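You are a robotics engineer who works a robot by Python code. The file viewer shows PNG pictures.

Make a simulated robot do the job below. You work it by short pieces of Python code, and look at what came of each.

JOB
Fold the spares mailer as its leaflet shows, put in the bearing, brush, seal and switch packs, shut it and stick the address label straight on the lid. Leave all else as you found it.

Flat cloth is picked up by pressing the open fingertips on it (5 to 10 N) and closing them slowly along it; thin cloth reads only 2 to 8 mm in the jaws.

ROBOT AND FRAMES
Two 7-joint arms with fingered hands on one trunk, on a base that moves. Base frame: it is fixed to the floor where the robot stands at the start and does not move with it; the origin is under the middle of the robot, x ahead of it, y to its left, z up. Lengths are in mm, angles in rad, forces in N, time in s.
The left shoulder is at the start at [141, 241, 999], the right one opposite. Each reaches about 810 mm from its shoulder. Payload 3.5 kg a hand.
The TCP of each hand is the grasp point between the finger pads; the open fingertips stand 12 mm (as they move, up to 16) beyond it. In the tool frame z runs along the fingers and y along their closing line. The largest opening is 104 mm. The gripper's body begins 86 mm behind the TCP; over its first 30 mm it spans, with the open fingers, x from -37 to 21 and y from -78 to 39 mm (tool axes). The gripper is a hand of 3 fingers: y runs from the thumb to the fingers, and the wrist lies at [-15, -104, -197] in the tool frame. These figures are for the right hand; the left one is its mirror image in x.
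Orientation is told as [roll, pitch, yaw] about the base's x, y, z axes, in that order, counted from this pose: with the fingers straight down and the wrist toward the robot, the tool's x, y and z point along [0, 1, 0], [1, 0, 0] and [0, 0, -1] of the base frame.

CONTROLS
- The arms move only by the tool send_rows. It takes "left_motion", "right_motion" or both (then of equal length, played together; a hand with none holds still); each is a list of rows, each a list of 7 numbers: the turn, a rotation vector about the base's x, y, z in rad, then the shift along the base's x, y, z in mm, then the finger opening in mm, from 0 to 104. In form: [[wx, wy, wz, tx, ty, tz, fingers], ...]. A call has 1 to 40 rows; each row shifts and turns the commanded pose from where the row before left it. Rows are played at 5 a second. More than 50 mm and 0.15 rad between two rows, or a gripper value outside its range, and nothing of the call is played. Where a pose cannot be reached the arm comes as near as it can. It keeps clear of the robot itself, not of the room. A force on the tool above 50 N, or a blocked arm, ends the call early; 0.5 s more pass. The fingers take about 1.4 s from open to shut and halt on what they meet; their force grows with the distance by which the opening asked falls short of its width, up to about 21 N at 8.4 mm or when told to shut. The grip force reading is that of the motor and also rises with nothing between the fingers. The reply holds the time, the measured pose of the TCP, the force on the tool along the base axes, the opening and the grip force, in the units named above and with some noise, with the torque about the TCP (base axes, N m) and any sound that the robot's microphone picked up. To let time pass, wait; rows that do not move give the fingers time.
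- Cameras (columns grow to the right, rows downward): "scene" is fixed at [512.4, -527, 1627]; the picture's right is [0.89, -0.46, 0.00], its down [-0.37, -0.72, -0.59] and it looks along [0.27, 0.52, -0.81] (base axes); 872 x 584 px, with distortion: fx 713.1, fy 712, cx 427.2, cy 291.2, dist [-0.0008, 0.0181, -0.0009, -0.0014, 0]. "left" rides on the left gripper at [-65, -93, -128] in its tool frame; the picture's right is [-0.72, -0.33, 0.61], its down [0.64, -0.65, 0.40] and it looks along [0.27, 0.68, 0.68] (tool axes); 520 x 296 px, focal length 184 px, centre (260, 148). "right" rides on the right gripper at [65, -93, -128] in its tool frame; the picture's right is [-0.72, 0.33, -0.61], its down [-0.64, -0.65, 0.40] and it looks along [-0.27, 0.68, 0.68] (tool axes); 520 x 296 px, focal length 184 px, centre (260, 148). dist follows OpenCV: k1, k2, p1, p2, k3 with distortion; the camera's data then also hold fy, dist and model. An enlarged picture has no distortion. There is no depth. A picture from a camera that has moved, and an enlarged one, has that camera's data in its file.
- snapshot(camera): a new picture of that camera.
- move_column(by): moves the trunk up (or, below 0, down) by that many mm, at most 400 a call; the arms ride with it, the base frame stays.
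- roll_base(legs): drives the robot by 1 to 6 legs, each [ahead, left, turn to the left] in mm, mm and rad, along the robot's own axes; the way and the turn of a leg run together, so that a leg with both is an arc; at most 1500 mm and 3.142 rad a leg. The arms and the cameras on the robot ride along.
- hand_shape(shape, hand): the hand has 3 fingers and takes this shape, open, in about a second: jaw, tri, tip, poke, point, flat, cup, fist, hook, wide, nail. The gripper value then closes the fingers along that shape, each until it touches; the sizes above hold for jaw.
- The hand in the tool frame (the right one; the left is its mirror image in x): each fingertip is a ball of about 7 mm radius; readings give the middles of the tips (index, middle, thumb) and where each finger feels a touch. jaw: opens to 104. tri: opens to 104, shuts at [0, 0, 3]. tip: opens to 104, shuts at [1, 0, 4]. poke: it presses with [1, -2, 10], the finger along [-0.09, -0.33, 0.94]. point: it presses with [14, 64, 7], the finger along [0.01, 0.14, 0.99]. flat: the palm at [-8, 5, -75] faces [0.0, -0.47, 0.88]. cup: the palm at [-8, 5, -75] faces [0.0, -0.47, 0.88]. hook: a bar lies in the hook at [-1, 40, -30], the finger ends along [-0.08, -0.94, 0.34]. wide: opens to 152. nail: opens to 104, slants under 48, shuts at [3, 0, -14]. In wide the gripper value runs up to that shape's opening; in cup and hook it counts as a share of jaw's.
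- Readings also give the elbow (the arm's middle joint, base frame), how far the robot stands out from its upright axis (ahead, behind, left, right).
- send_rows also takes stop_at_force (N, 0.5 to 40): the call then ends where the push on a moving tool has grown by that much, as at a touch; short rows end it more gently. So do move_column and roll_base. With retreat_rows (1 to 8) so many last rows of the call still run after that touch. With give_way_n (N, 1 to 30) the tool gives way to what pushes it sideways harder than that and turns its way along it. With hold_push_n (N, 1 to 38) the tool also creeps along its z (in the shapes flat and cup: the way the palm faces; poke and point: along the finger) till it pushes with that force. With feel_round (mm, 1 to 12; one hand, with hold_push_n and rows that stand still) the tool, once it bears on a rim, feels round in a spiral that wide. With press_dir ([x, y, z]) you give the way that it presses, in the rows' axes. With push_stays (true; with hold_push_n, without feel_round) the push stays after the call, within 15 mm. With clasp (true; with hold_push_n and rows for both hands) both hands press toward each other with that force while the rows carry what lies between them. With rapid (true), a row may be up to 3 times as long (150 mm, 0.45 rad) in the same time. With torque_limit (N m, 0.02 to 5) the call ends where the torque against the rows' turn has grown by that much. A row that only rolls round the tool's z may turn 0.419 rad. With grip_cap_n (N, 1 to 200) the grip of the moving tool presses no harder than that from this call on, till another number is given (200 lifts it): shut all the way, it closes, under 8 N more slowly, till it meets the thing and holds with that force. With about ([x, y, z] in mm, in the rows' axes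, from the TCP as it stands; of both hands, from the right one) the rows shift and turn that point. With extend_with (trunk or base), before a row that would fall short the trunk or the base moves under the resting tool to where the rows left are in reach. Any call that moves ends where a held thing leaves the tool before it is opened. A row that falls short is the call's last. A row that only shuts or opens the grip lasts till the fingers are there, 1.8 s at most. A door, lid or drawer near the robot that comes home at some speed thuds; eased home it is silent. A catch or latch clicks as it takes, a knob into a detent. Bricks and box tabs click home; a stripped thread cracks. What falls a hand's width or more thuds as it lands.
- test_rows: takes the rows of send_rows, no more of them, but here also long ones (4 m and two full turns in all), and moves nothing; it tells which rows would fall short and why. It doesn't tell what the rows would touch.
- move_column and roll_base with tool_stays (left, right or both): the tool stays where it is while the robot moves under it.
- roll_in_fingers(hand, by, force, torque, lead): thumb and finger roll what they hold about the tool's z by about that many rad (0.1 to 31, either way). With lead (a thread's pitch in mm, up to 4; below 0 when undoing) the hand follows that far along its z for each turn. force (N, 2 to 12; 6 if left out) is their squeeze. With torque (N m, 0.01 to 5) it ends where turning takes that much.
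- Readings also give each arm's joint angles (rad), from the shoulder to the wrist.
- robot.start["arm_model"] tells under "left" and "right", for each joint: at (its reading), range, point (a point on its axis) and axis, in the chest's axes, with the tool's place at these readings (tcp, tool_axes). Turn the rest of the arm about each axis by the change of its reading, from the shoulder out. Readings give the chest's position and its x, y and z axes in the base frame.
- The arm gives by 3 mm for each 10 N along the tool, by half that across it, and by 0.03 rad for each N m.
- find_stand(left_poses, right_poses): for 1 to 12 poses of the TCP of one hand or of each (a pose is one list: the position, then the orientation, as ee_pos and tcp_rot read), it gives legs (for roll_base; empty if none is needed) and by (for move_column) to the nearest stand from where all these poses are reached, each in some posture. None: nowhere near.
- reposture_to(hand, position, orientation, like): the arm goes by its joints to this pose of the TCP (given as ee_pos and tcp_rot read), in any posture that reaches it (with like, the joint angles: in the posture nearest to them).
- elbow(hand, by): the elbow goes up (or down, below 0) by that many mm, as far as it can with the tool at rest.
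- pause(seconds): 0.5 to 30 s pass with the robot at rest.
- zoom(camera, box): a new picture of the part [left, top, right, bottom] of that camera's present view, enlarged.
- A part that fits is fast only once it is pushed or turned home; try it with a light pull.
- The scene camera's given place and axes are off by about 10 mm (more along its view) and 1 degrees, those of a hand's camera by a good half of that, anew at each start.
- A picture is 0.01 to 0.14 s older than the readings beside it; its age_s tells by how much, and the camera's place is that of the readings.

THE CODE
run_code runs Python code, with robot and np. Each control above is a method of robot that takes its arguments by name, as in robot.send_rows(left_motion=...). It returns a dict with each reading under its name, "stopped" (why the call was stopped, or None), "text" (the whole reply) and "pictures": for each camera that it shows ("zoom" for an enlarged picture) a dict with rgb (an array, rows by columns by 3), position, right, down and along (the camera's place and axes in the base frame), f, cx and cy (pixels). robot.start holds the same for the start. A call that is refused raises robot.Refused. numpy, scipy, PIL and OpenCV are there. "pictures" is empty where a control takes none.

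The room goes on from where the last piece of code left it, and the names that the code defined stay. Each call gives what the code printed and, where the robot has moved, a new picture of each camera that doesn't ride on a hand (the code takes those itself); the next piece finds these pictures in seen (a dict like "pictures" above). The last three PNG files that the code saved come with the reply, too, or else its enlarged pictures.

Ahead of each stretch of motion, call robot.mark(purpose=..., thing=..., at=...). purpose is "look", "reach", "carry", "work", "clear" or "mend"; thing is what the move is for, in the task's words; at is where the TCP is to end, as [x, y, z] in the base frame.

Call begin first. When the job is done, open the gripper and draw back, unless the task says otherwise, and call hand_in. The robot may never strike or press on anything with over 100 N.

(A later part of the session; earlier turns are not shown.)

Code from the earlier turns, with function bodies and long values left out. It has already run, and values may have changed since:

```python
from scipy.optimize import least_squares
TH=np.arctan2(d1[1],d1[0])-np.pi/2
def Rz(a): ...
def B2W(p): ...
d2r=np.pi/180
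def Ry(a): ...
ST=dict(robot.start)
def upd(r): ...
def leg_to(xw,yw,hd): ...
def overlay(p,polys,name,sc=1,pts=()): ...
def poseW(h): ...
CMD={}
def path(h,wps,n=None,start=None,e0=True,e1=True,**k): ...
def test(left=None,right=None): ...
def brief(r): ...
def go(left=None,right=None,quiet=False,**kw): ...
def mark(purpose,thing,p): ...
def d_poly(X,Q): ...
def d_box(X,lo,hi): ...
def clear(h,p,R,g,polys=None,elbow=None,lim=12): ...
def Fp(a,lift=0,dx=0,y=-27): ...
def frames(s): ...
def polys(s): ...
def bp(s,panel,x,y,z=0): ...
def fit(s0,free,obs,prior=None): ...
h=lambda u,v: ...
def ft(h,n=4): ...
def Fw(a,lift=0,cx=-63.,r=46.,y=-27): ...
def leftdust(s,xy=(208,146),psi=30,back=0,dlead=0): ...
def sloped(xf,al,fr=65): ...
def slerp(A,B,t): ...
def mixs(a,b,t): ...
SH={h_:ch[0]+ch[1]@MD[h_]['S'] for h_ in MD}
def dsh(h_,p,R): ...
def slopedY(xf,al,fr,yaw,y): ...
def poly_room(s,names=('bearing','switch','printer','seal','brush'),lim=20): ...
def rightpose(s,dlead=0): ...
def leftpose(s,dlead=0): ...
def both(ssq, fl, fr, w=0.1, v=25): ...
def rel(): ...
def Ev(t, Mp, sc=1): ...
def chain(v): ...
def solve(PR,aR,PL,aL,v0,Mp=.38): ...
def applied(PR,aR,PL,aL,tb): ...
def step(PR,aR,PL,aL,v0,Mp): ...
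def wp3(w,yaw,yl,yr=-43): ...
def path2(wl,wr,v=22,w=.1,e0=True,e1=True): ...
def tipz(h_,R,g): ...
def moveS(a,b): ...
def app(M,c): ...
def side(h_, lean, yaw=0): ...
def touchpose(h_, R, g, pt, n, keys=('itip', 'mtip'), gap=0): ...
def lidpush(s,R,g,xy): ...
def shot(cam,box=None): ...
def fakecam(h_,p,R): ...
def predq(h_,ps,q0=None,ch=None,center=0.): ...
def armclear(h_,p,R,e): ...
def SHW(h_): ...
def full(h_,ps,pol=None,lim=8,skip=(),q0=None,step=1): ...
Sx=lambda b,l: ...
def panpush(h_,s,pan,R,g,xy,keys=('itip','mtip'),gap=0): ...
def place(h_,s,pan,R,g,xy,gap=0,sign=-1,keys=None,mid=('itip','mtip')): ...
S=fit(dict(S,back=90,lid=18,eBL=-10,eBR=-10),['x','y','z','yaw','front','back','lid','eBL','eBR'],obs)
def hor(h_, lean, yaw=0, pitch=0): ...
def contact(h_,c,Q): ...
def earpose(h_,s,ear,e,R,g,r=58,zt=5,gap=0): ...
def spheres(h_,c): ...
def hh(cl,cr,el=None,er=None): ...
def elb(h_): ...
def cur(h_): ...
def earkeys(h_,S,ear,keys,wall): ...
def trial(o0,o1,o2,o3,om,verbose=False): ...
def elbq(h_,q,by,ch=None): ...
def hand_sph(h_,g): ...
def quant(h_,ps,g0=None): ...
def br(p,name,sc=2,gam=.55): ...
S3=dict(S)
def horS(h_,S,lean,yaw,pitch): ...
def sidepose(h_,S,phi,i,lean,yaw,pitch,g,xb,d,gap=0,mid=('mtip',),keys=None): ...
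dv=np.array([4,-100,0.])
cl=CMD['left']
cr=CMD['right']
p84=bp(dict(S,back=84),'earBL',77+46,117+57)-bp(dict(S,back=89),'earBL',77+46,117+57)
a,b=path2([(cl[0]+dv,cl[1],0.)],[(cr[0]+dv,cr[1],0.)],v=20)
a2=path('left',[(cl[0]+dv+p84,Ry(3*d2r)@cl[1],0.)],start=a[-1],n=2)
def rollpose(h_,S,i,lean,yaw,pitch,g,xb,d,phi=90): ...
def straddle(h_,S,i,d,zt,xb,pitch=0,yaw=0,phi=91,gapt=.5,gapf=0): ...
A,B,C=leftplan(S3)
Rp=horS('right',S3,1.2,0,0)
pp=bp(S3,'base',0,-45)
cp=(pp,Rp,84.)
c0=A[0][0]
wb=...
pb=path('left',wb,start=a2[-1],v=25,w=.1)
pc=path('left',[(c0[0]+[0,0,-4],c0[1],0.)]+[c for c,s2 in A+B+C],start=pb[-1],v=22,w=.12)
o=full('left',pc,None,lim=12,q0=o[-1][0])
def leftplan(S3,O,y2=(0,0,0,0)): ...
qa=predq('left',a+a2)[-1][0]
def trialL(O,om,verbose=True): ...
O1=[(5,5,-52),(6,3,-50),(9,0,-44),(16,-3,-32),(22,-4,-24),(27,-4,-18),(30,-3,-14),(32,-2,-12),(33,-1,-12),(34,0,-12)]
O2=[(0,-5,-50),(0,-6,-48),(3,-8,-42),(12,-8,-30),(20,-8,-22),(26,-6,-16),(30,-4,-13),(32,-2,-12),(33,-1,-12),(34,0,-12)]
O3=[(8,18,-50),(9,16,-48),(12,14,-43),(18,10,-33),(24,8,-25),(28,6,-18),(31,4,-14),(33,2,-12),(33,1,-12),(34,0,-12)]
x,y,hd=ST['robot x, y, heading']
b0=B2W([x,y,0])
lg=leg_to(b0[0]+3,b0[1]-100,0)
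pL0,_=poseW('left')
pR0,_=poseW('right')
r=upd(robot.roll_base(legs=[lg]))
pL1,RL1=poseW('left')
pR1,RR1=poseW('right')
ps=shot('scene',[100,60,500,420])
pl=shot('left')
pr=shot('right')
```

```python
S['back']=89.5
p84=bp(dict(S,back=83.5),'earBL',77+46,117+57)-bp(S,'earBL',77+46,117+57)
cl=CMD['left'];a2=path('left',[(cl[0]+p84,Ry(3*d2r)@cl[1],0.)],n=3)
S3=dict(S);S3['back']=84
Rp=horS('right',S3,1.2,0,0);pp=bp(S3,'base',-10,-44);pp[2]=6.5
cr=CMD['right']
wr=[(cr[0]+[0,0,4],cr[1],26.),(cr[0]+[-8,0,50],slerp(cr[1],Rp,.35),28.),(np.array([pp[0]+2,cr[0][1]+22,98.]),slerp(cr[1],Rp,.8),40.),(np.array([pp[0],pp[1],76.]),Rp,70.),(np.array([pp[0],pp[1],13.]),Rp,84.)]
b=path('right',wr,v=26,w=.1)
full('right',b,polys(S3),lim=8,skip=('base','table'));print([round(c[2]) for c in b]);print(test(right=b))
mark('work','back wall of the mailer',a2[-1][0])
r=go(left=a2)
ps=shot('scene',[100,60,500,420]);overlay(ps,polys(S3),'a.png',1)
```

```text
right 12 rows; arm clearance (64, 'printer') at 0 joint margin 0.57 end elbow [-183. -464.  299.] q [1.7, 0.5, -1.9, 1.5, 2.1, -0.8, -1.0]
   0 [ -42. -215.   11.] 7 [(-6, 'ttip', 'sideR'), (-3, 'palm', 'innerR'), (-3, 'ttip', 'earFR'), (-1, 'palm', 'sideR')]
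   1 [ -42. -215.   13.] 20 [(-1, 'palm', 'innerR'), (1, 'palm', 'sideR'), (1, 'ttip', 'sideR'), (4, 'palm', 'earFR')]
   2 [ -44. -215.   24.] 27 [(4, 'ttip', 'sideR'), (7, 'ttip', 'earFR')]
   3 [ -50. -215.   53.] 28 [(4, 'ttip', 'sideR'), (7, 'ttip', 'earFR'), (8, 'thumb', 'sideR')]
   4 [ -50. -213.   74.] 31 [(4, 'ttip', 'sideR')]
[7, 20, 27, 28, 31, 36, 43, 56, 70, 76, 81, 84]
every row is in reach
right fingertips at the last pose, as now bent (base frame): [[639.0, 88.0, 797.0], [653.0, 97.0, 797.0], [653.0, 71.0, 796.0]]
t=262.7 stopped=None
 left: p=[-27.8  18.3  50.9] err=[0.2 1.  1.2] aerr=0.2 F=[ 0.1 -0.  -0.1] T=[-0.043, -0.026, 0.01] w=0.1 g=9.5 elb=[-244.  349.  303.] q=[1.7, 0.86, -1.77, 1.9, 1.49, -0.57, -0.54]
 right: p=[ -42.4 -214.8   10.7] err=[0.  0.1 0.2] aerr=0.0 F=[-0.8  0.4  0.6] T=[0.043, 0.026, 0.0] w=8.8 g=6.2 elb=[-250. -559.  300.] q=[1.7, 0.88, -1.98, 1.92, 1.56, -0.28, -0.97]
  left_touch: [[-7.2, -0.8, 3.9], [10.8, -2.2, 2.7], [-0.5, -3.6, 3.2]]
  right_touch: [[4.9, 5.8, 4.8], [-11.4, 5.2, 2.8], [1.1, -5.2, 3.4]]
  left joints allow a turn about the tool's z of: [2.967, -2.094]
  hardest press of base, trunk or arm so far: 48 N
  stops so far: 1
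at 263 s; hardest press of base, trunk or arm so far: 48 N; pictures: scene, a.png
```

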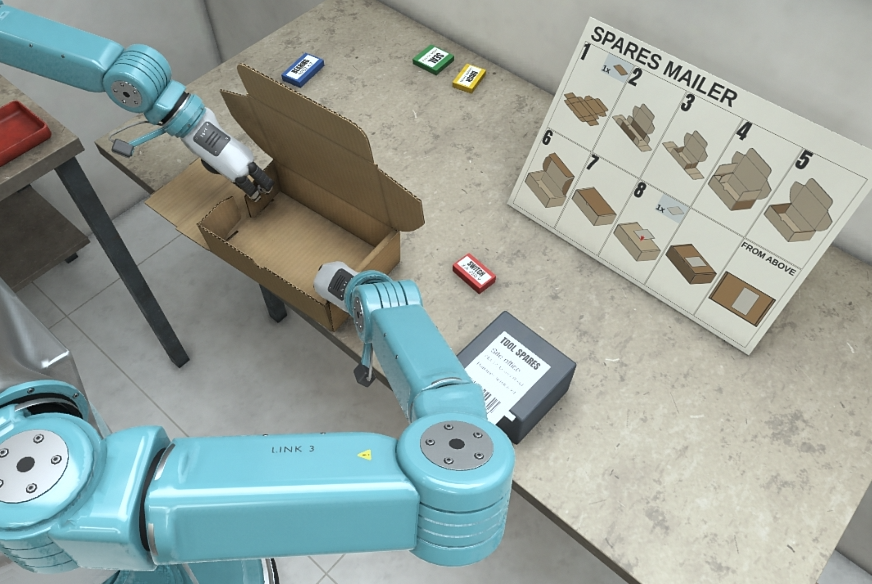

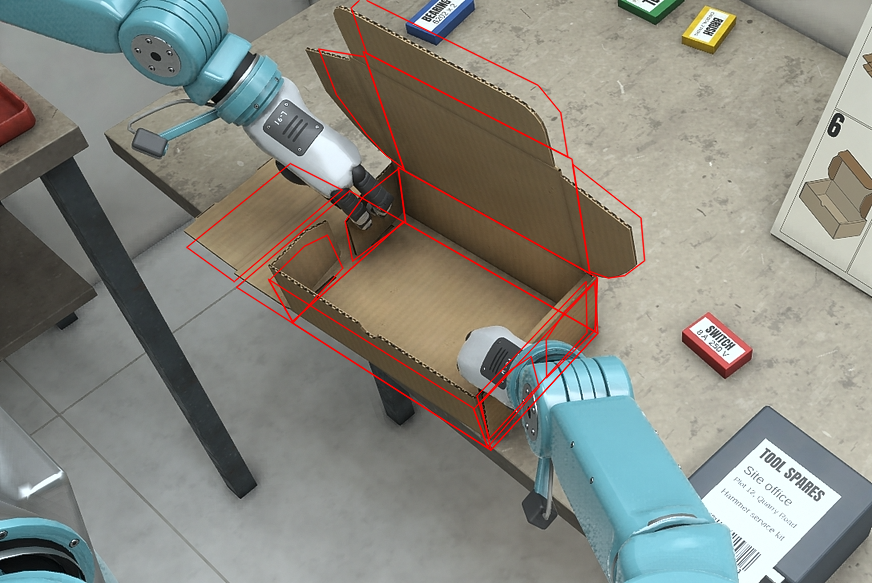

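```python
a3=path('left',[(cl[0]+[0,0,.5],cl[1],0.)],n=2)
S3['back']=88
cr=CMD['right']
wr=[(cr[0]+[0,-1,3],cr[1],30.),(cr[0]+[-8,-2,50],slerp(cr[1],Rp,.3),32.),(np.array([pp[0]+2,cr[0][1]+20,100.]),slerp(cr[1],Rp,.7),42.),(np.array([pp[0],pp[1],76.]),Rp,70.),(np.array([pp[0],pp[1],13.]),Rp,84.)]
b=[(cr[0],cr[1],14.)]+path('right',wr,v=26,w=.1,start=(cr[0],cr[1],14.))
full('right',b[3:],polys(S3),lim=6,skip=('base','table'))
mark('reach','base of the mailer, to hold it down',pp)
r=go(left=a3,right=b,quiet=True)
r=go(right=[CMD['right']]*9,hold_push_n=26,push_stays=True)
ps=shot('scene',[100,60,500,420]);pl=shot('left');pr=shot('right');z1=shot('left',[205,30,305,130])
overlay(ps,polys(S3),'a.png',1);overlay(pr,polys(S3),'b.png',2);br(z1,'c.png',2,.7)
```

```text
right 9 rows; arm clearance (100, 'printer') at 0 joint margin 0.57 end elbow [-183. -464.  299.] q [1.7, 0.5, -1.9, 1.5, 2.1, -0.8, -1.0]
   7 [ -50. -146.   29.] 81 [(5, 'wrist', 'dustR')]
   8 [ -50. -146.   13.] 84 [(0, 'wrist', 'dustR')]
t=268.6 stopped=None
 left: p=[-32.7  15.9  45.5] err=[ 0.4 -0.8  1. ] aerr=0.4 F=[ 2.8 -0.  -0.6] T=[-0.037, 0.015, 0.02] w=0.1 g=8.8 elb=[-251.  351.  301.] q=[1.68, 0.88, -1.78, 1.95, 1.34, -0.54, -0.45]
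 right: p=[ -48.6 -144.8    6.4] err=[ 1.4  1.5 -6.6] aerr=0.5 F=[-3.8 -5.  28.2] T=[-0.397, -0.026, 0.08] w=84.1 g=0.0 elb=[-184. -464.  292.] q=[1.69, 0.49, -1.86, 1.5, 2.07, -0.76, -0.96]
  left_mean force: [1.54, 1.14, 0.13]
  left_touch: [[-6.0, -0.7, 4.6], [9.0, -1.5, 3.2], [0.4, -3.4, 2.4]]
  right_mean force: [-0.96, -2.95, 20.51]
  right_still pressing with: 26
  right_touch: [-, [-7.9, 48.9, 11.1], [4.4, -57.7, 10.9]]
  right joints allow a turn about the tool's z of: [0.349, -2.094]
  hardest press of base, trunk or arm so far: 48 N
  stops so far: 1
at 269 s; hardest press of base, trunk or arm so far: 48 N; pictures: scene, a.png, b.png, c.png
```

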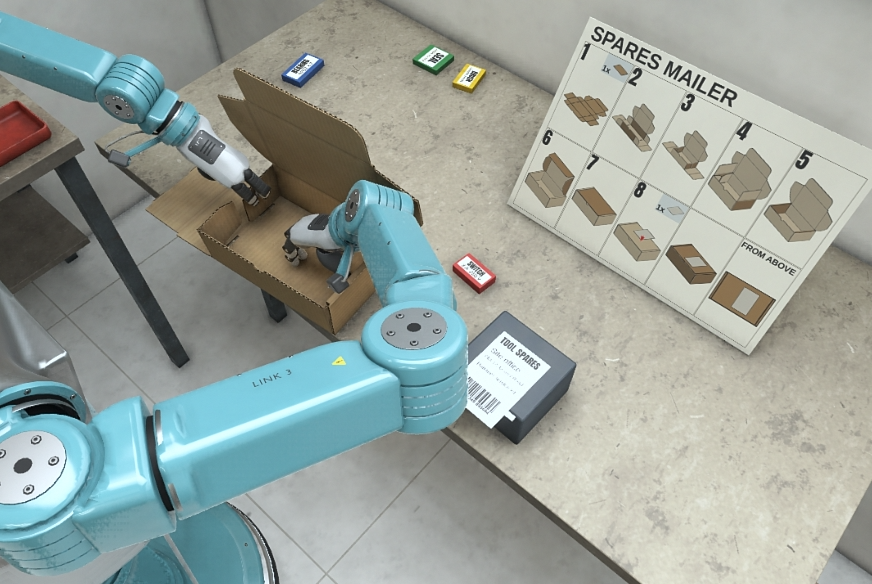

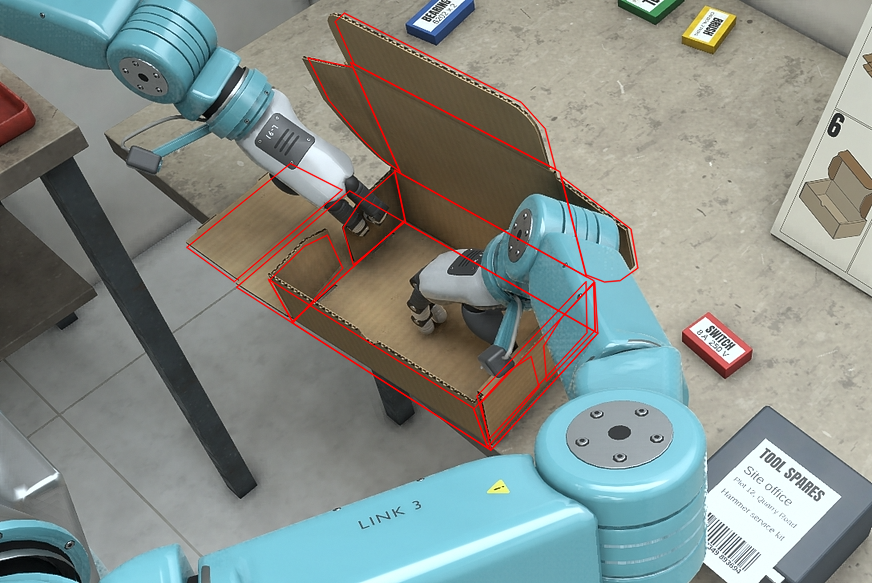

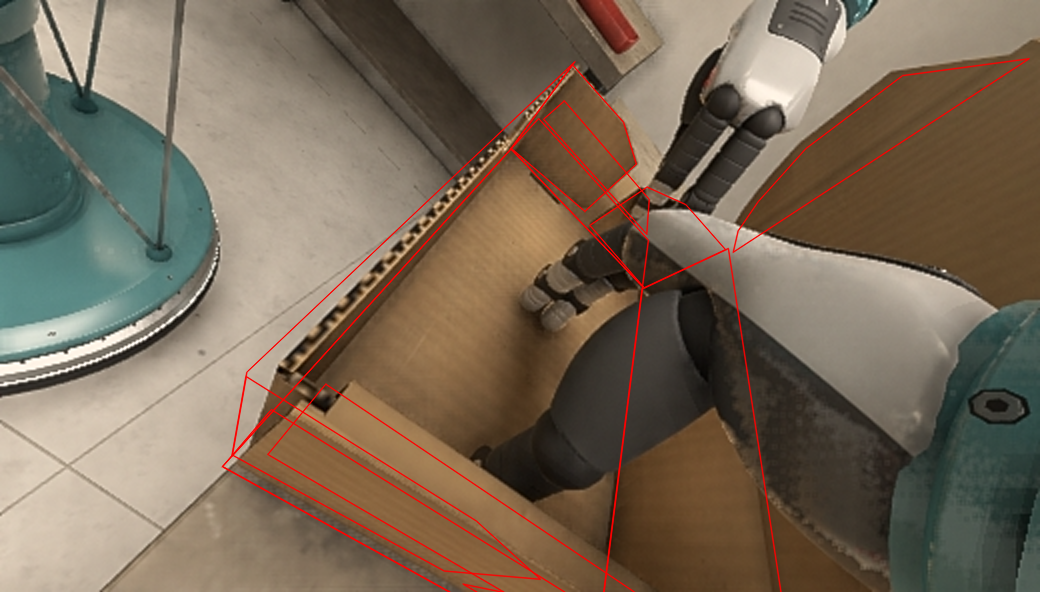

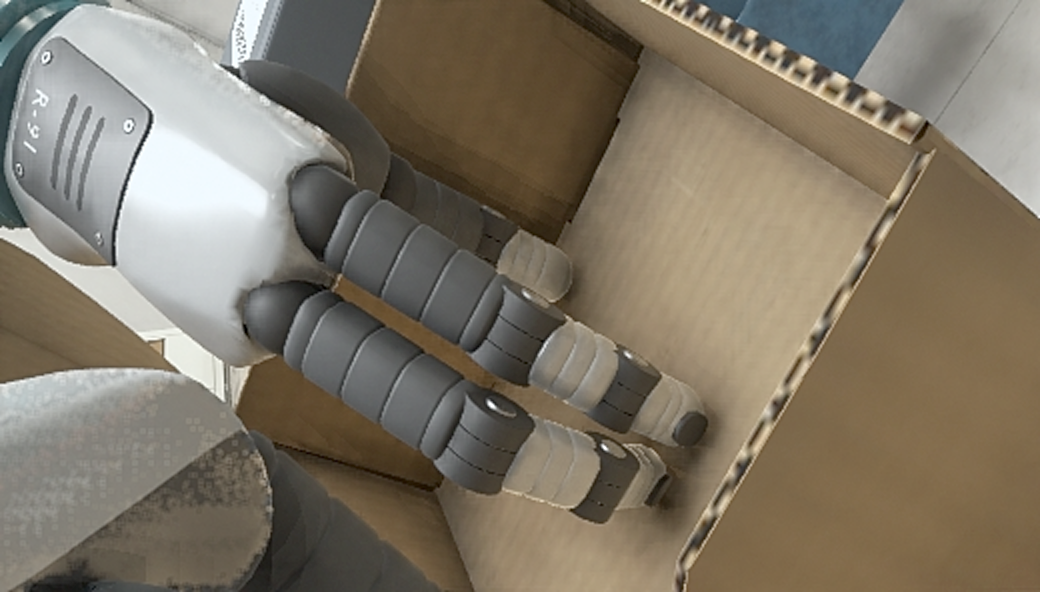

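```python
S['back']=89;S['x']+=1.2
p84=bp(dict(S,back=83.5),'earBL',77+46,117+57)-bp(S,'earBL',77+46,117+57)
cl=CMD['left'];a2=path('left',[(cl[0]+p84+[.5,0,.5],Ry(3*d2r)@cl[1],0.)],n=4)
mark('work','back wall of the mailer',a2[-1][0])
r=go(left=a2)
ps=shot('scene',[100,60,500,420]);pl=shot('left');pr=shot('right')
S3=dict(S);S3['back']=84
overlay(ps,polys(S3),'a.png',1);overlay(pr,polys(S3),'b.png',2);overlay(pl,polys(S3),'c.png',2)
```

```text
t=269.9 stopped=None
 left: p=[-29.   16.7  50.5] err=[-1.1 -0.5  0.3] aerr=0.4 F=[ 2.1 -0.2 -0.5] T=[-0.022, -0.002, 0.02] w=0.1 g=8.8 elb=[-244.  351.  303.] q=[1.7, 0.86, -1.77, 1.9, 1.49, -0.57, -0.55]
 right: p=[ -48.6 -145.3    6.3] err=[ 1.5  0.9 -6.7] aerr=0.7 F=[-3.4 -6.6 26.3] T=[-0.182, -0.025, 0.02] w=84.7 g=0.0 elb=[-184. -460.  296.] q=[1.69, 0.49, -1.86, 1.5, 2.07, -0.76, -0.96]
  left_touch: [[-7.2, -0.5, 4.0], [10.4, -0.9, 4.4], [-1.1, -4.3, 3.6]]
  right_still pressing with: 26
  right_touch: [-, [-7.9, 51.8, 12.3], [4.3, -56.9, 10.2]]
  left joints allow a turn about the tool's z of: [2.967, -2.094]
  hardest press of base, trunk or arm so far: 48 N
  stops so far: 1
at 270 s; hardest press of base, trunk or arm so far: 48 N; pictures: scene, a.png, b.png, c.png
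```

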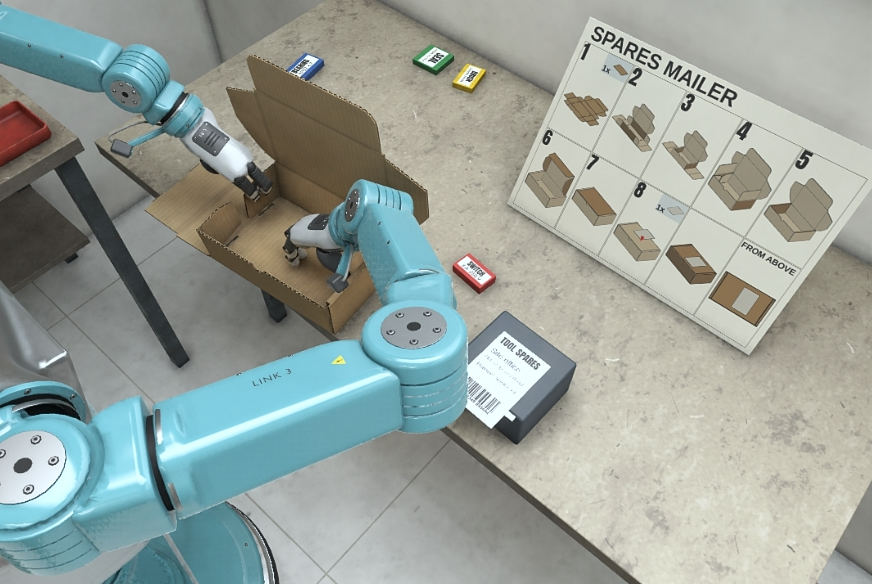

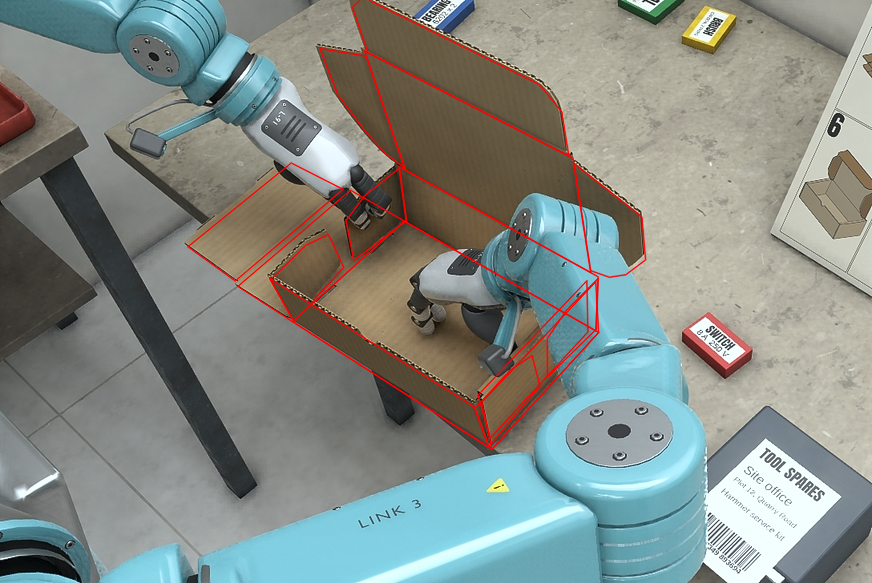

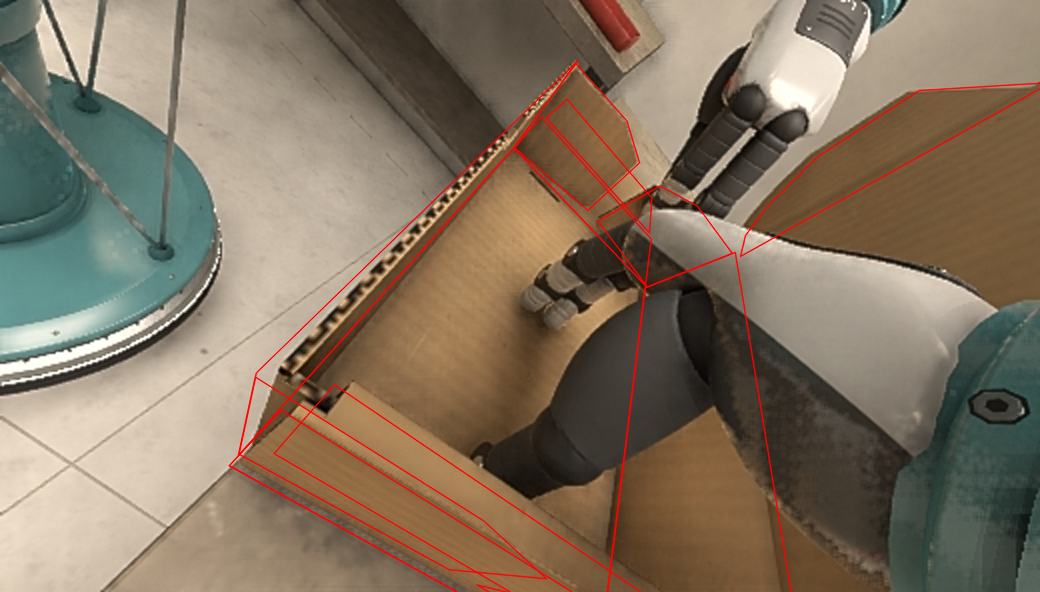

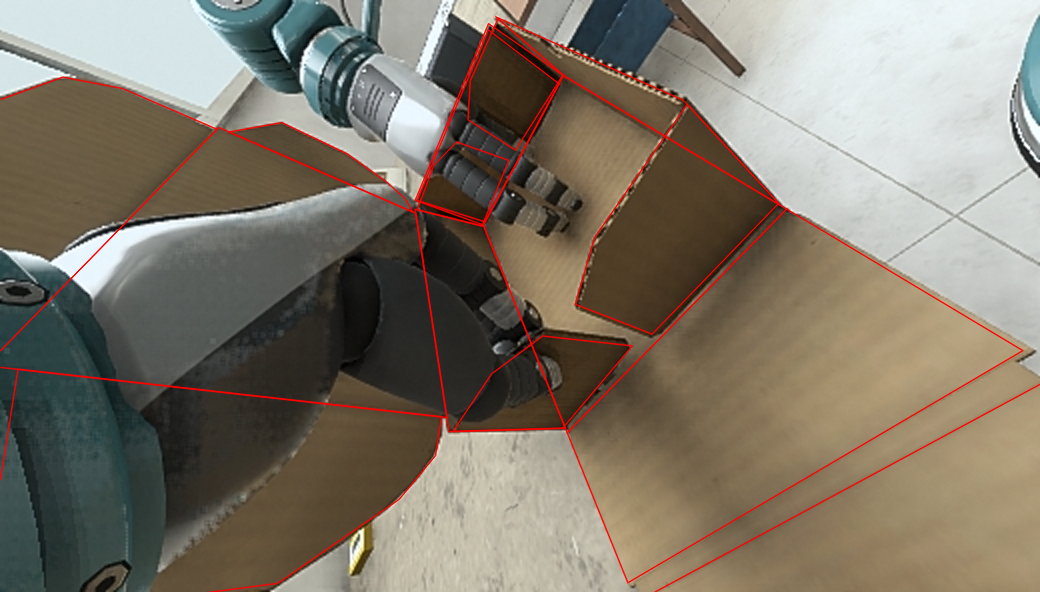

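```python
S['back']=83.6;S['front']=85.5;S3=dict(S)
O=[(17,-27,-52),(19,-28,-50),(22,-28,-45),(28,-20,-34),(31,-14,-26),(34,-10,-19),(35,-8,-15),(35,-5,-13),(35,-3,-12),(35,-2,-12)]
A,B,C=leftplan(S3,O);c0=A[0][0];cl=CMD['left']
wb=[(cl[0]+[0,0,3],cl[1],22.),(cl[0]+[-8,6,32],horS('left',S3,7,-8,-21),22.),(np.array([-110,95,66.]),horS('left',S3,12,-18,-32),4.),(np.array([-160,138,20.]),horS('left',S3,15,-24,-44),0.),(c0[0]+[-26,-2,-3],c0[1],0.)]
pb=quant('left',path('left',wb,v=27,w=.1));pb[-1]=(pb[-1][0],pb[-1][1],0.)
pc=path('left',[(c0[0]+[0,0,-4],c0[1],0.)]+[c for c,s2 in A+B+C]+[(C[-1][0][0]+[0,5,-19],horS('left',S3,11,0,-37),10)],start=pb[-1],v=22,w=.12)
o=full('left',pb,polys(S3),lim=10);o2=full('left',pc,None,lim=12,q0=o[-1][0],skip=('table',))
Q=np.array([q for q,e in o+o2]);print('q5',Q[::3,4].round(1).tolist(),'\nq6',Q[::3,5].round(1).tolist(),'\nez',[round(e[2]) for q,e in (o+o2)[::3]])
for c,s2 in A+B+C: print(s2['sL'],s2['iL'],c[0].round(),round(c[2]),dsh('left',c[0],c[1]),hh(c,cur('right'))[0],[x for x in clear('left',*c,polys(s2),None,35) if x[2] not in('innerL','sideL','earFL','earBL','base')][:3])
print(test(left=pb+pc))
```

```text
left 14 rows; arm clearance (69, 'tray') at 13 joint margin 0.23 end elbow [-412.  436.  294.] q [1.3, 1.5, -1.9, 2.2, 1.9, -0.3, -2.2]
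   0 [-28.  17.  50.] 6 [(0, 'ttip', 'earBL'), (3, 'itip', 'earBL'), (3, 'mtip', 'earBL'), (5, 'thumb', 'earBL')]
   1 [-28.  17.  53.] 19 [(6, 'ttip', 'earBL'), (9, 'mtip', 'earBL'), (10, 'itip', 'earBL')]
   2 [-30.  19.  65.] 19 [(7, 'ttip', 'earBL'), (8, 'itip', 'earBL'), (8, 'mtip', 'earBL')]
   12 [-164.  145.  -14.] 2 [(9, 'mtip', 'innerL')]
left 27 rows; arm clearance (68, 'tray') at 0 joint margin 0.0 end elbow [-214.  306.  374.] q [2.1, 0.6, -2.6, 2.0, 2.3, 0.4, -1.4]
q5 [1.5, 1.7, 1.8, 1.8, 1.8, 1.9, 2.1, 2.4, 2.6, 2.7, 2.7, 2.4, 2.2, 2.3] 
q6 [-0.6, -0.7, -0.6, -0.5, -0.3, -0.3, -0.6, -0.8, -0.7, -0.7, -0.7, -0.4, -0.1, 0.4] 
ez [304, 312, 307, 307, 299, 290, 307, 306, 299, 288, 274, 323, 406, 388]
0 0 [-138.  148.  -25.] 0 329 223 [(17, 'mtip', 'table'), (18, 'ttip', 'table'), (26, 'middle', 'table')]
15 4 [-137.  149.   12.] 0 322 221 [(21, 'ttip', 'table'), (24, 'mtip', 'table'), (28, 'itip', 'table')]
35 5 [-133.  135.   54.] 0 324 207 []
60 4 [-121.  109.   91.] 0 355 186 []
76 4 [-106.   69.  114.] 0 366 156 []
89 4 [-89.  38. 121.] 0 384 131 []
92 17 [-67.  17. 128.] 6 404 113 []
92 36 [-52.   4. 116.] 24 413 92 []
92 46 [-47.   7. 104.] 50 417 81 []
92 58 [-42.   3.  92.] 61 422 69 []
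90 75 [-39.  -1.  80.] 61 416 56 []
90 95 [-37.  -4.  70.] 59 401 41 [(30, 'flange', 'dustL')]
90 117 [-36.  -3.  55.] 54 397 35 [(28, 'flange', 'dustL')]
90 137 [-36.   1.  40.] 45 392 37 [(34, 'flange', 'dustL'), (34, 'ttip', 'table')]
90 152 [-37.   6.  30.] 35 385 42 [(24, 'ttip', 'table'), (25, 'itip', 'table'), (30, 'mtip', 'table')]
every row is in reach
left fingertips at the last pose, as now bent (base frame): [[602.0, 228.0, 793.0], [613.0, 233.0, 803.0], [600.0, 242.0, 795.0]]
at 270 s; hardest press of base, trunk or arm so far: 48 N; pictures: scene
```

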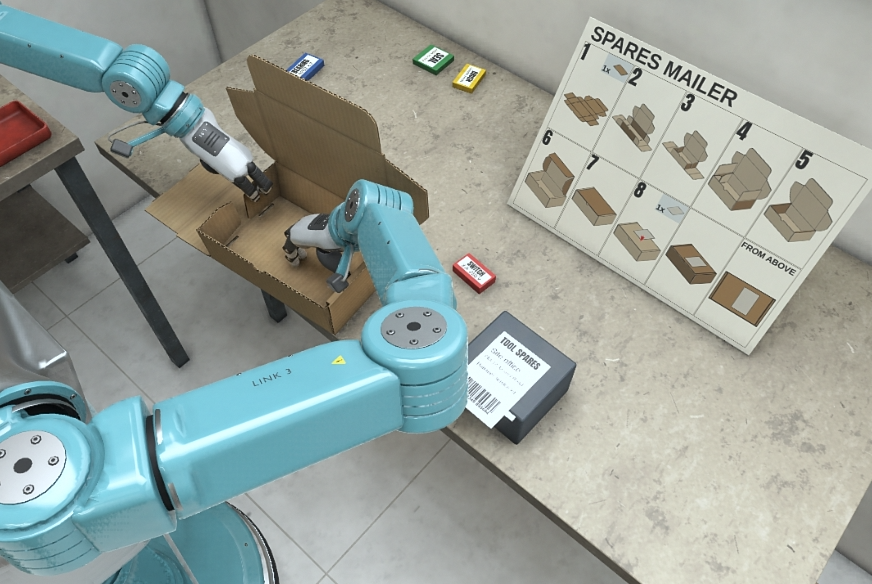

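```python
mark('reach','left side wall of the mailer',c0[0])
r=go(left=pb,grip_cap_n=200)
ps=shot('scene',[100,60,500,420]);pl=shot('left');pr=shot('right')
E=dict(polys(S3));E['edge']=np.array([[-107,0,-6],[-107,355,-6.]])
overlay(ps,E,'a.png',1);overlay(pr,polys(S3),'b.png',2);overlay(pl,E,'c.png',2)
```

```text
t=274.8 stopped=None
 left: p=[-163.8  144.9  -26.6] err=[ 0.1 -1.   1.8] aerr=0.4 F=[-0.2  0.4 -0.2] T=[-0.015, 0.017, -0.01] w=0.1 g=21.7 elb=[-411.  435.  294.] q=[1.27, 1.47, -1.8, 2.21, 1.84, -0.27, -2.14]
 right: p=[ -48.3 -144.5    6.4] err=[ 1.8  1.8 -6.6] aerr=0.5 F=[-2.3 -2.6 24.4] T=[-0.498, -0.008, -0.07] w=83.6 g=0.1 elb=[-183. -462.  293.] q=[1.69, 0.49, -1.86, 1.49, 2.07, -0.76, -0.96]
  right_still pressing with: 26
  right_touch: [-, [-8.8, 51.6, 11.4], [2.3, -57.6, 10.1]]
  left joints allow a turn about the tool's z of: [2.793, 0.0]
  hardest press of base, trunk or arm so far: 48 N
  stops so far: 1
at 275 s; hardest press of base, trunk or arm so far: 48 N; pictures: scene, a.png, b.png, c.png
```

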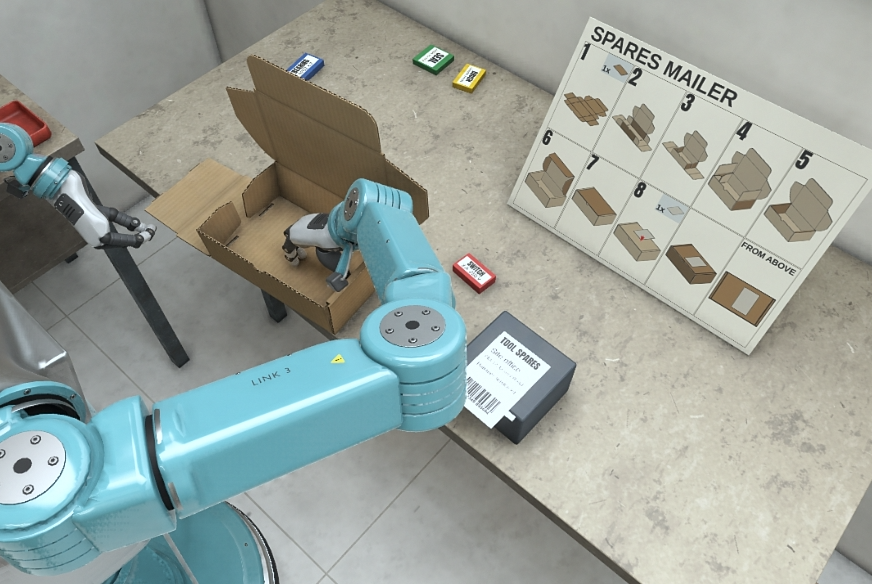

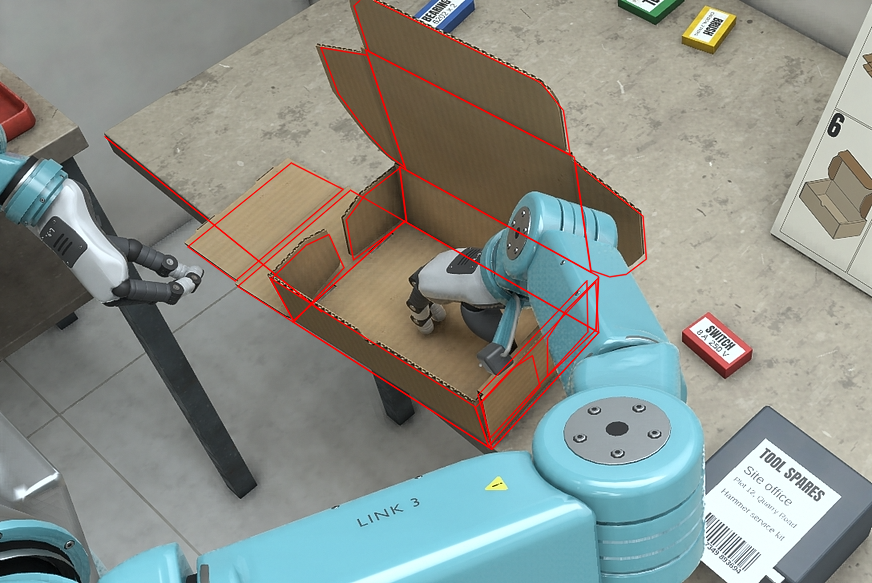

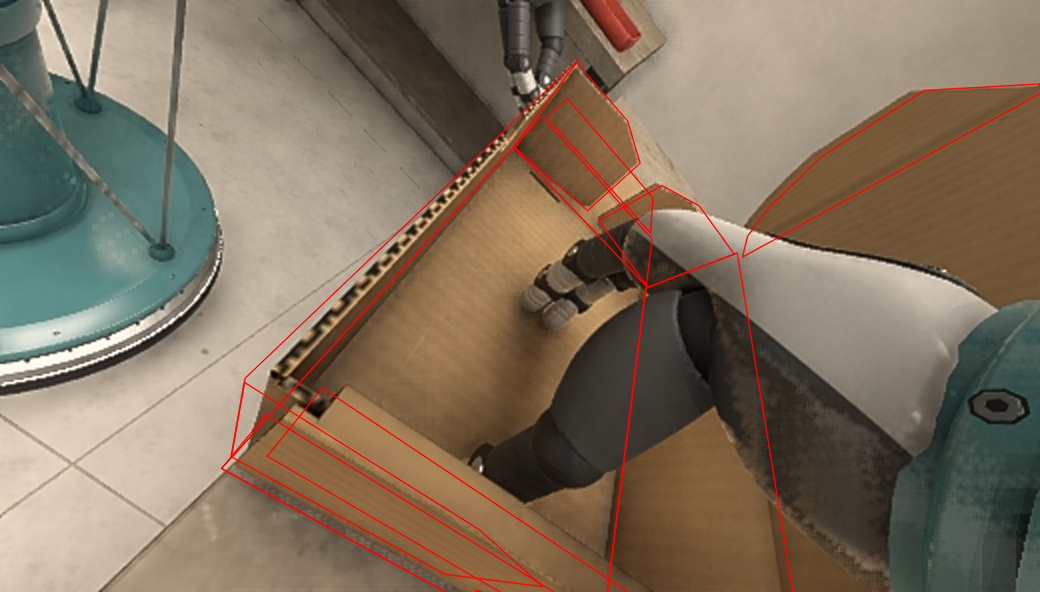

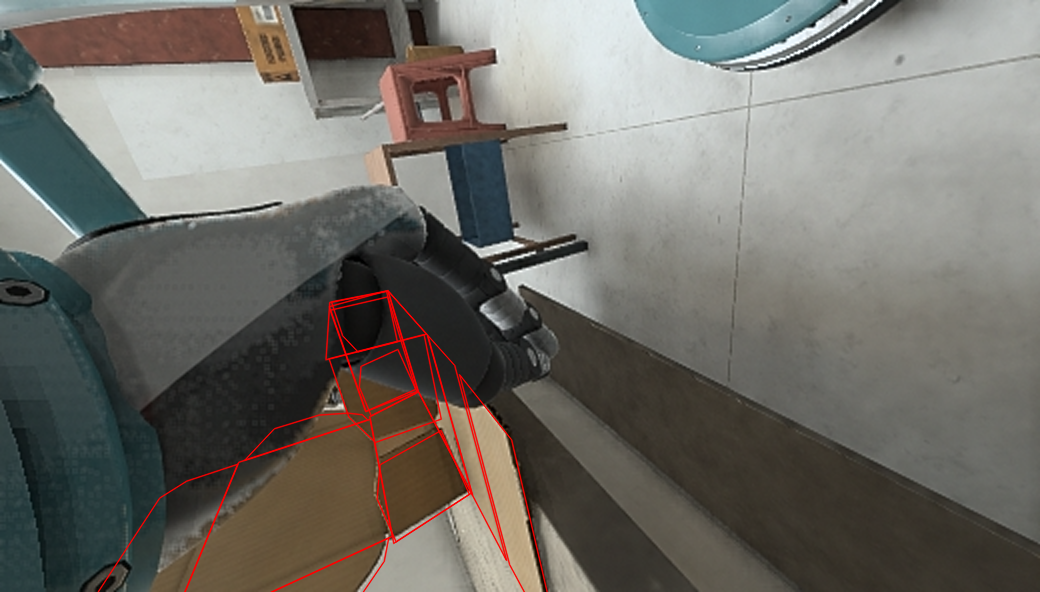

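```python
CMD['left']=(CMD['left'][0]+[0,-.5,1],CMD['left'][1],0.);S3['eBL']=87
pu=path('left',[(c0[0]+[0,0,-4],c0[1],0.)],n=3);pc=path('left',[c for c,s2 in A[:4]],start=pu[-1],v=12,w=.08)
print(test(left=pu+pc))
mark('work','left side wall of the mailer',A[-1][0][0])
r=go(left=pu+pc)
ps=shot('scene',[130,90,400,330]);pl=shot('left');pr=shot('right')
s=A[3][1]
overlay(ps,polys(s),'a.png',1);overlay(pr,polys(s),'b.png',2);overlay(pl,polys(s),'c.png',2)
```

```text
every row is in reach
left fingertips at the last pose, as now bent (base frame): [[485.0, 290.0, 872.0], [499.0, 293.0, 881.0], [490.0, 296.0, 877.0]]
t=278.7 stopped=None
 left: p=[-122.   109.2   91.3] err=[-1.1  0.3  0.3] aerr=0.6 F=[-1.   0.1  0.4] T=[-0.045, -0.004, -0.07] w=0.1 g=20.9 elb=[-372.  427.  302.] q=[1.53, 1.36, -1.61, 2.03, 2.42, -0.8, -2.01]
 right: p=[ -48.1 -144.6    6.6] err=[ 2.   1.7 -6.4] aerr=0.5 F=[-1.8 -1.8 25.1] T=[-0.401, -0.036, -0.15] w=83.1 g=0.1 elb=[-179. -460.  295.] q=[1.69, 0.49, -1.86, 1.5, 2.07, -0.76, -0.96]
  left_touch: [-, [16.1, 39.1, -24.7], -]
  right_still pressing with: 26
  right_touch: [-, [-8.1, 50.2, 11.9], [3.7, -56.8, 10.7]]
  left joints allow a turn about the tool's z of: [2.793, -0.698]
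  hardest press of base, trunk or arm so far: 48 N
  stops so far: 1
at 279 s; hardest press of base, trunk or arm so far: 48 N; pictures: scene, a.png, b.png, c.png
```

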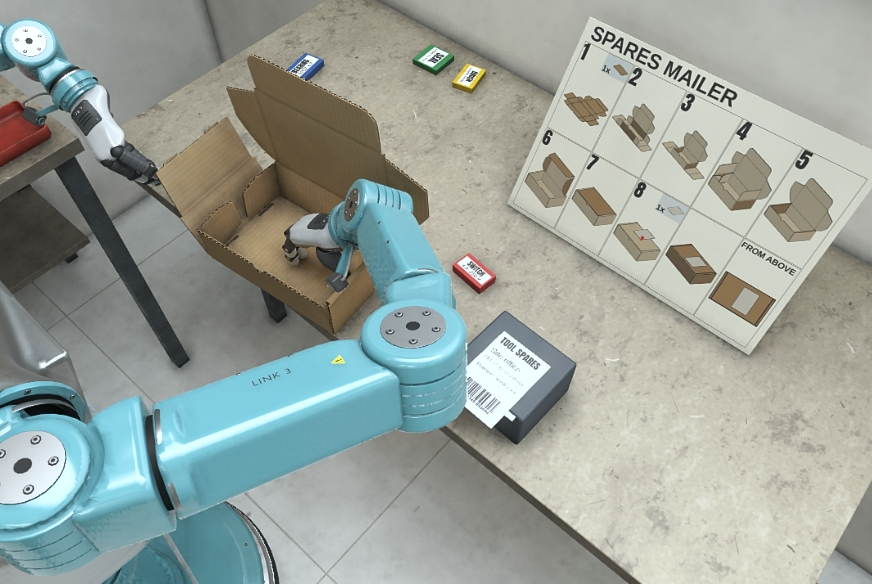

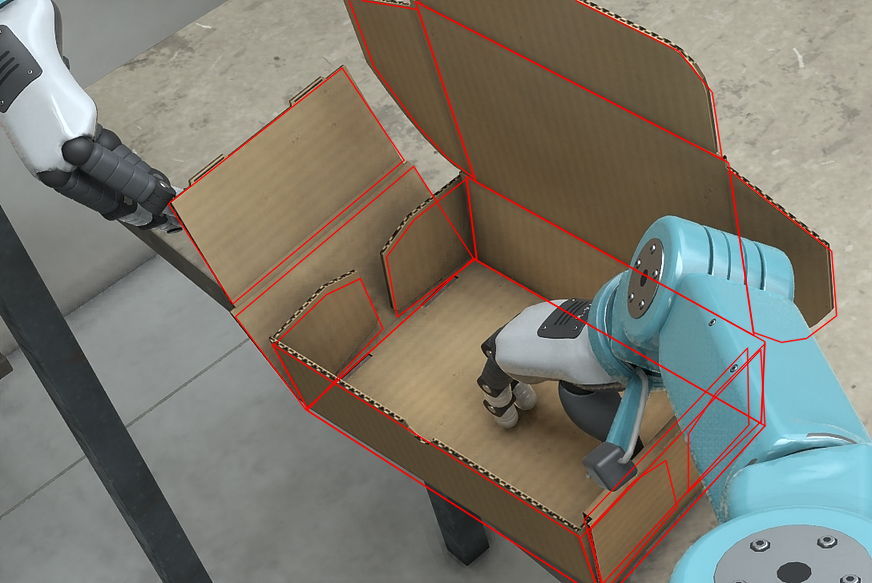

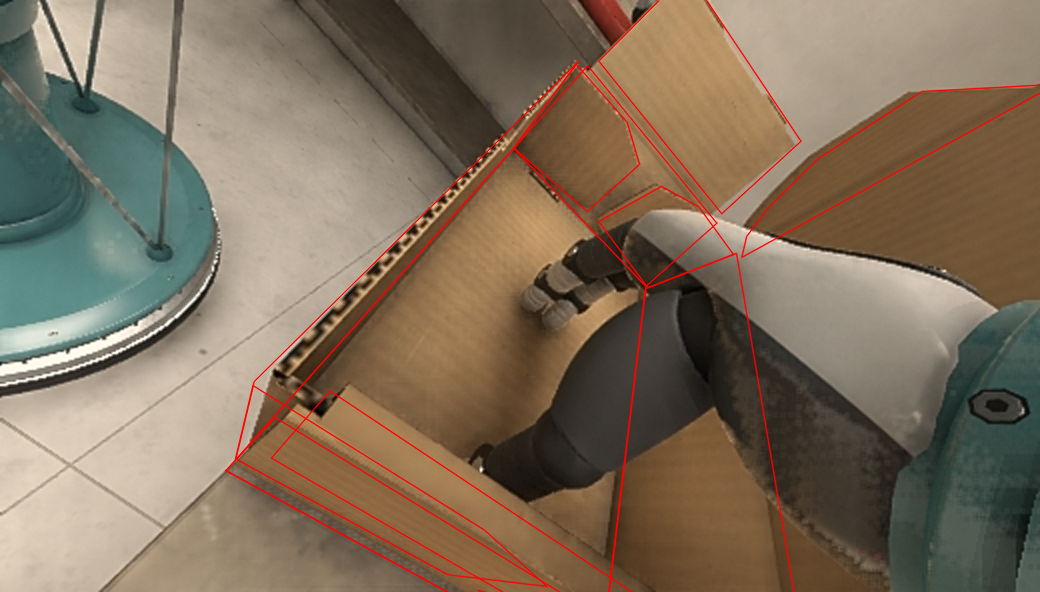

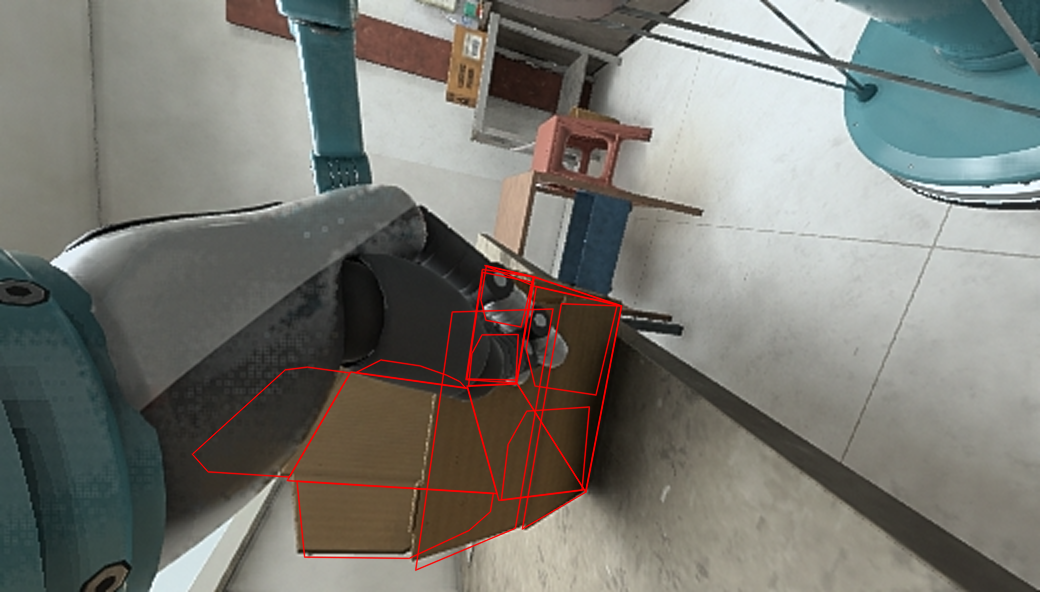

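```python
def leftroll(S3):
    k2=[(17,35,-8,-14,6,-12,54),(36,35,-5,-11,24,-2,55),(46,35,-3,-9,50,2,55),(58,35,-2,-8,61,6,55)]
    B=[rollpose('left',S3,*k,phi=92) for k in k2]
    k3=[(75,54,58,10,-6,0),(95,54,56,13,-6,0),(117,53,48,14,-6,0),(137,53,36,15,-6,0),(152,52,26,15,-6,0)]
    C=[straddle('left',S3,*k,phi=90,gapt=1.5)[:2] for k in k3]
    return B,C
B,C=leftroll(S3)
pc=path('left',[c for c,s2 in A[4:]],v=13,w=.08);pd=quant('left',path('left',[c for c,s2 in B[:2]],start=pc[-1],v=10,w=.07))
rest=path('left',[c for c,s2 in B[2:]+C]+[(C[-1][0][0]+[0,5,-19],horS('left',S3,11,0,-37),10)],start=pd[-1],v=12,w=.08)
o=full('left',pc+pd+rest,None,lim=5,skip=('table',));Q=np.array([q for q,e in o]);print('q5',Q[::3,4].round(1).tolist(),'\nq6',Q[::3,5].round(1).tolist(),'\nez',[round(e[2]) for q,e in o[::3]])
for c,s2 in B+C: print(s2['iL'],c[0].round(),round(c[2]),hh(c,cur('right'))[0],[x for x in clear('left',*c,polys(s2),None,25) if x[2] not in('innerL','sideL','earFL','earBL','base','table')][:3],contact('right',cur('right'),polys(s2)['innerL'])[0][0])
r=go(left=pc,quiet=True)
r=go(left=pd,stop_at_force=9)
ps=shot('scene',[130,90,400,330]);pl=shot('left');pr=shot('right')
s=B[1][1]
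overlay(ps,polys(s),'a.png',1);overlay(pr,polys(s),'b.png',2);overlay(pl,polys(s),'c.png',2)
```

```text
left 35 rows; arm clearance (121, 'table') at 34 joint margin 0.0 end elbow [-214.  306.  376.] q [2.1, 0.6, -2.6, 2.0, 2.3, 0.4, -1.4]
q5 [2.4, 2.5, 2.6, 2.6, 2.7, 2.7, 2.7, 2.5, 2.3, 2.2, 2.1, 2.2] 
q6 [-0.8, -0.8, -0.7, -0.8, -0.7, -0.7, -0.6, -0.5, -0.4, -0.4, -0.2, 0.4] 
ez [303, 300, 292, 290, 285, 278, 267, 310, 362, 357, 357, 387]
17 [-69.  17. 128.] 6 112 [] 97.1
36 [-56.   4. 116.] 24 90 [] 85.6
46 [-52.   6. 103.] 50 81 [] 73.3
58 [-47.   2.  92.] 61 69 [] 60.0
75 [-45.  -1.  80.] 61 56 [] 46.2
95 [-43.  -4.  70.] 59 41 [(24, 'flange', 'dustL')] 29.1
117 [-42.  -4.  55.] 54 34 [(20, 'flange', 'dustL')] 27.9
137 [-42.   0.  41.] 45 35 [(20, 'flange', 'dustL')] 44.7
152 [-43.   5.  31.] 35 42 [(21, 'flange', 'dustL')] 59.6
t=284.9 stopped=None
 left: p=[-56.6   5.3 116.3] err=[-0.3  1.8  0.2] aerr=0.5 F=[-1.3  1.4  0. ] T=[-0.034, 0.024, -0.01] w=27.1 g=0.0 elb=[-284.  374.  260.] q=[1.4, 0.99, -1.41, 1.77, 2.55, -0.72, -1.58]
 right: p=[ -48.7 -144.2    7.8] err=[ 1.4  2.1 -5.2] aerr=0.4 F=[-0.9 -4.2 26.3] T=[-0.228, -0.115, 0.07] w=82.4 g=0.2 elb=[-185. -461.  290.] q=[1.69, 0.49, -1.85, 1.5, 2.07, -0.76, -0.97]
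  left_touch: [[-10.3, 20.4, 12.0], [6.9, 21.1, 12.1], -]
  right_still pressing with: 26
  right_touch: [-, [-8.7, 49.8, 11.6], [2.3, -54.4, 9.7]]
  left joints allow a turn about the tool's z of: [2.443, -1.222]
  hardest press of base, trunk or arm so far: 48 N
  stops so far: 1
at 285 s; hardest press of base, trunk or arm so far: 48 N; pictures: scene, a.png, b.png, c.png
```

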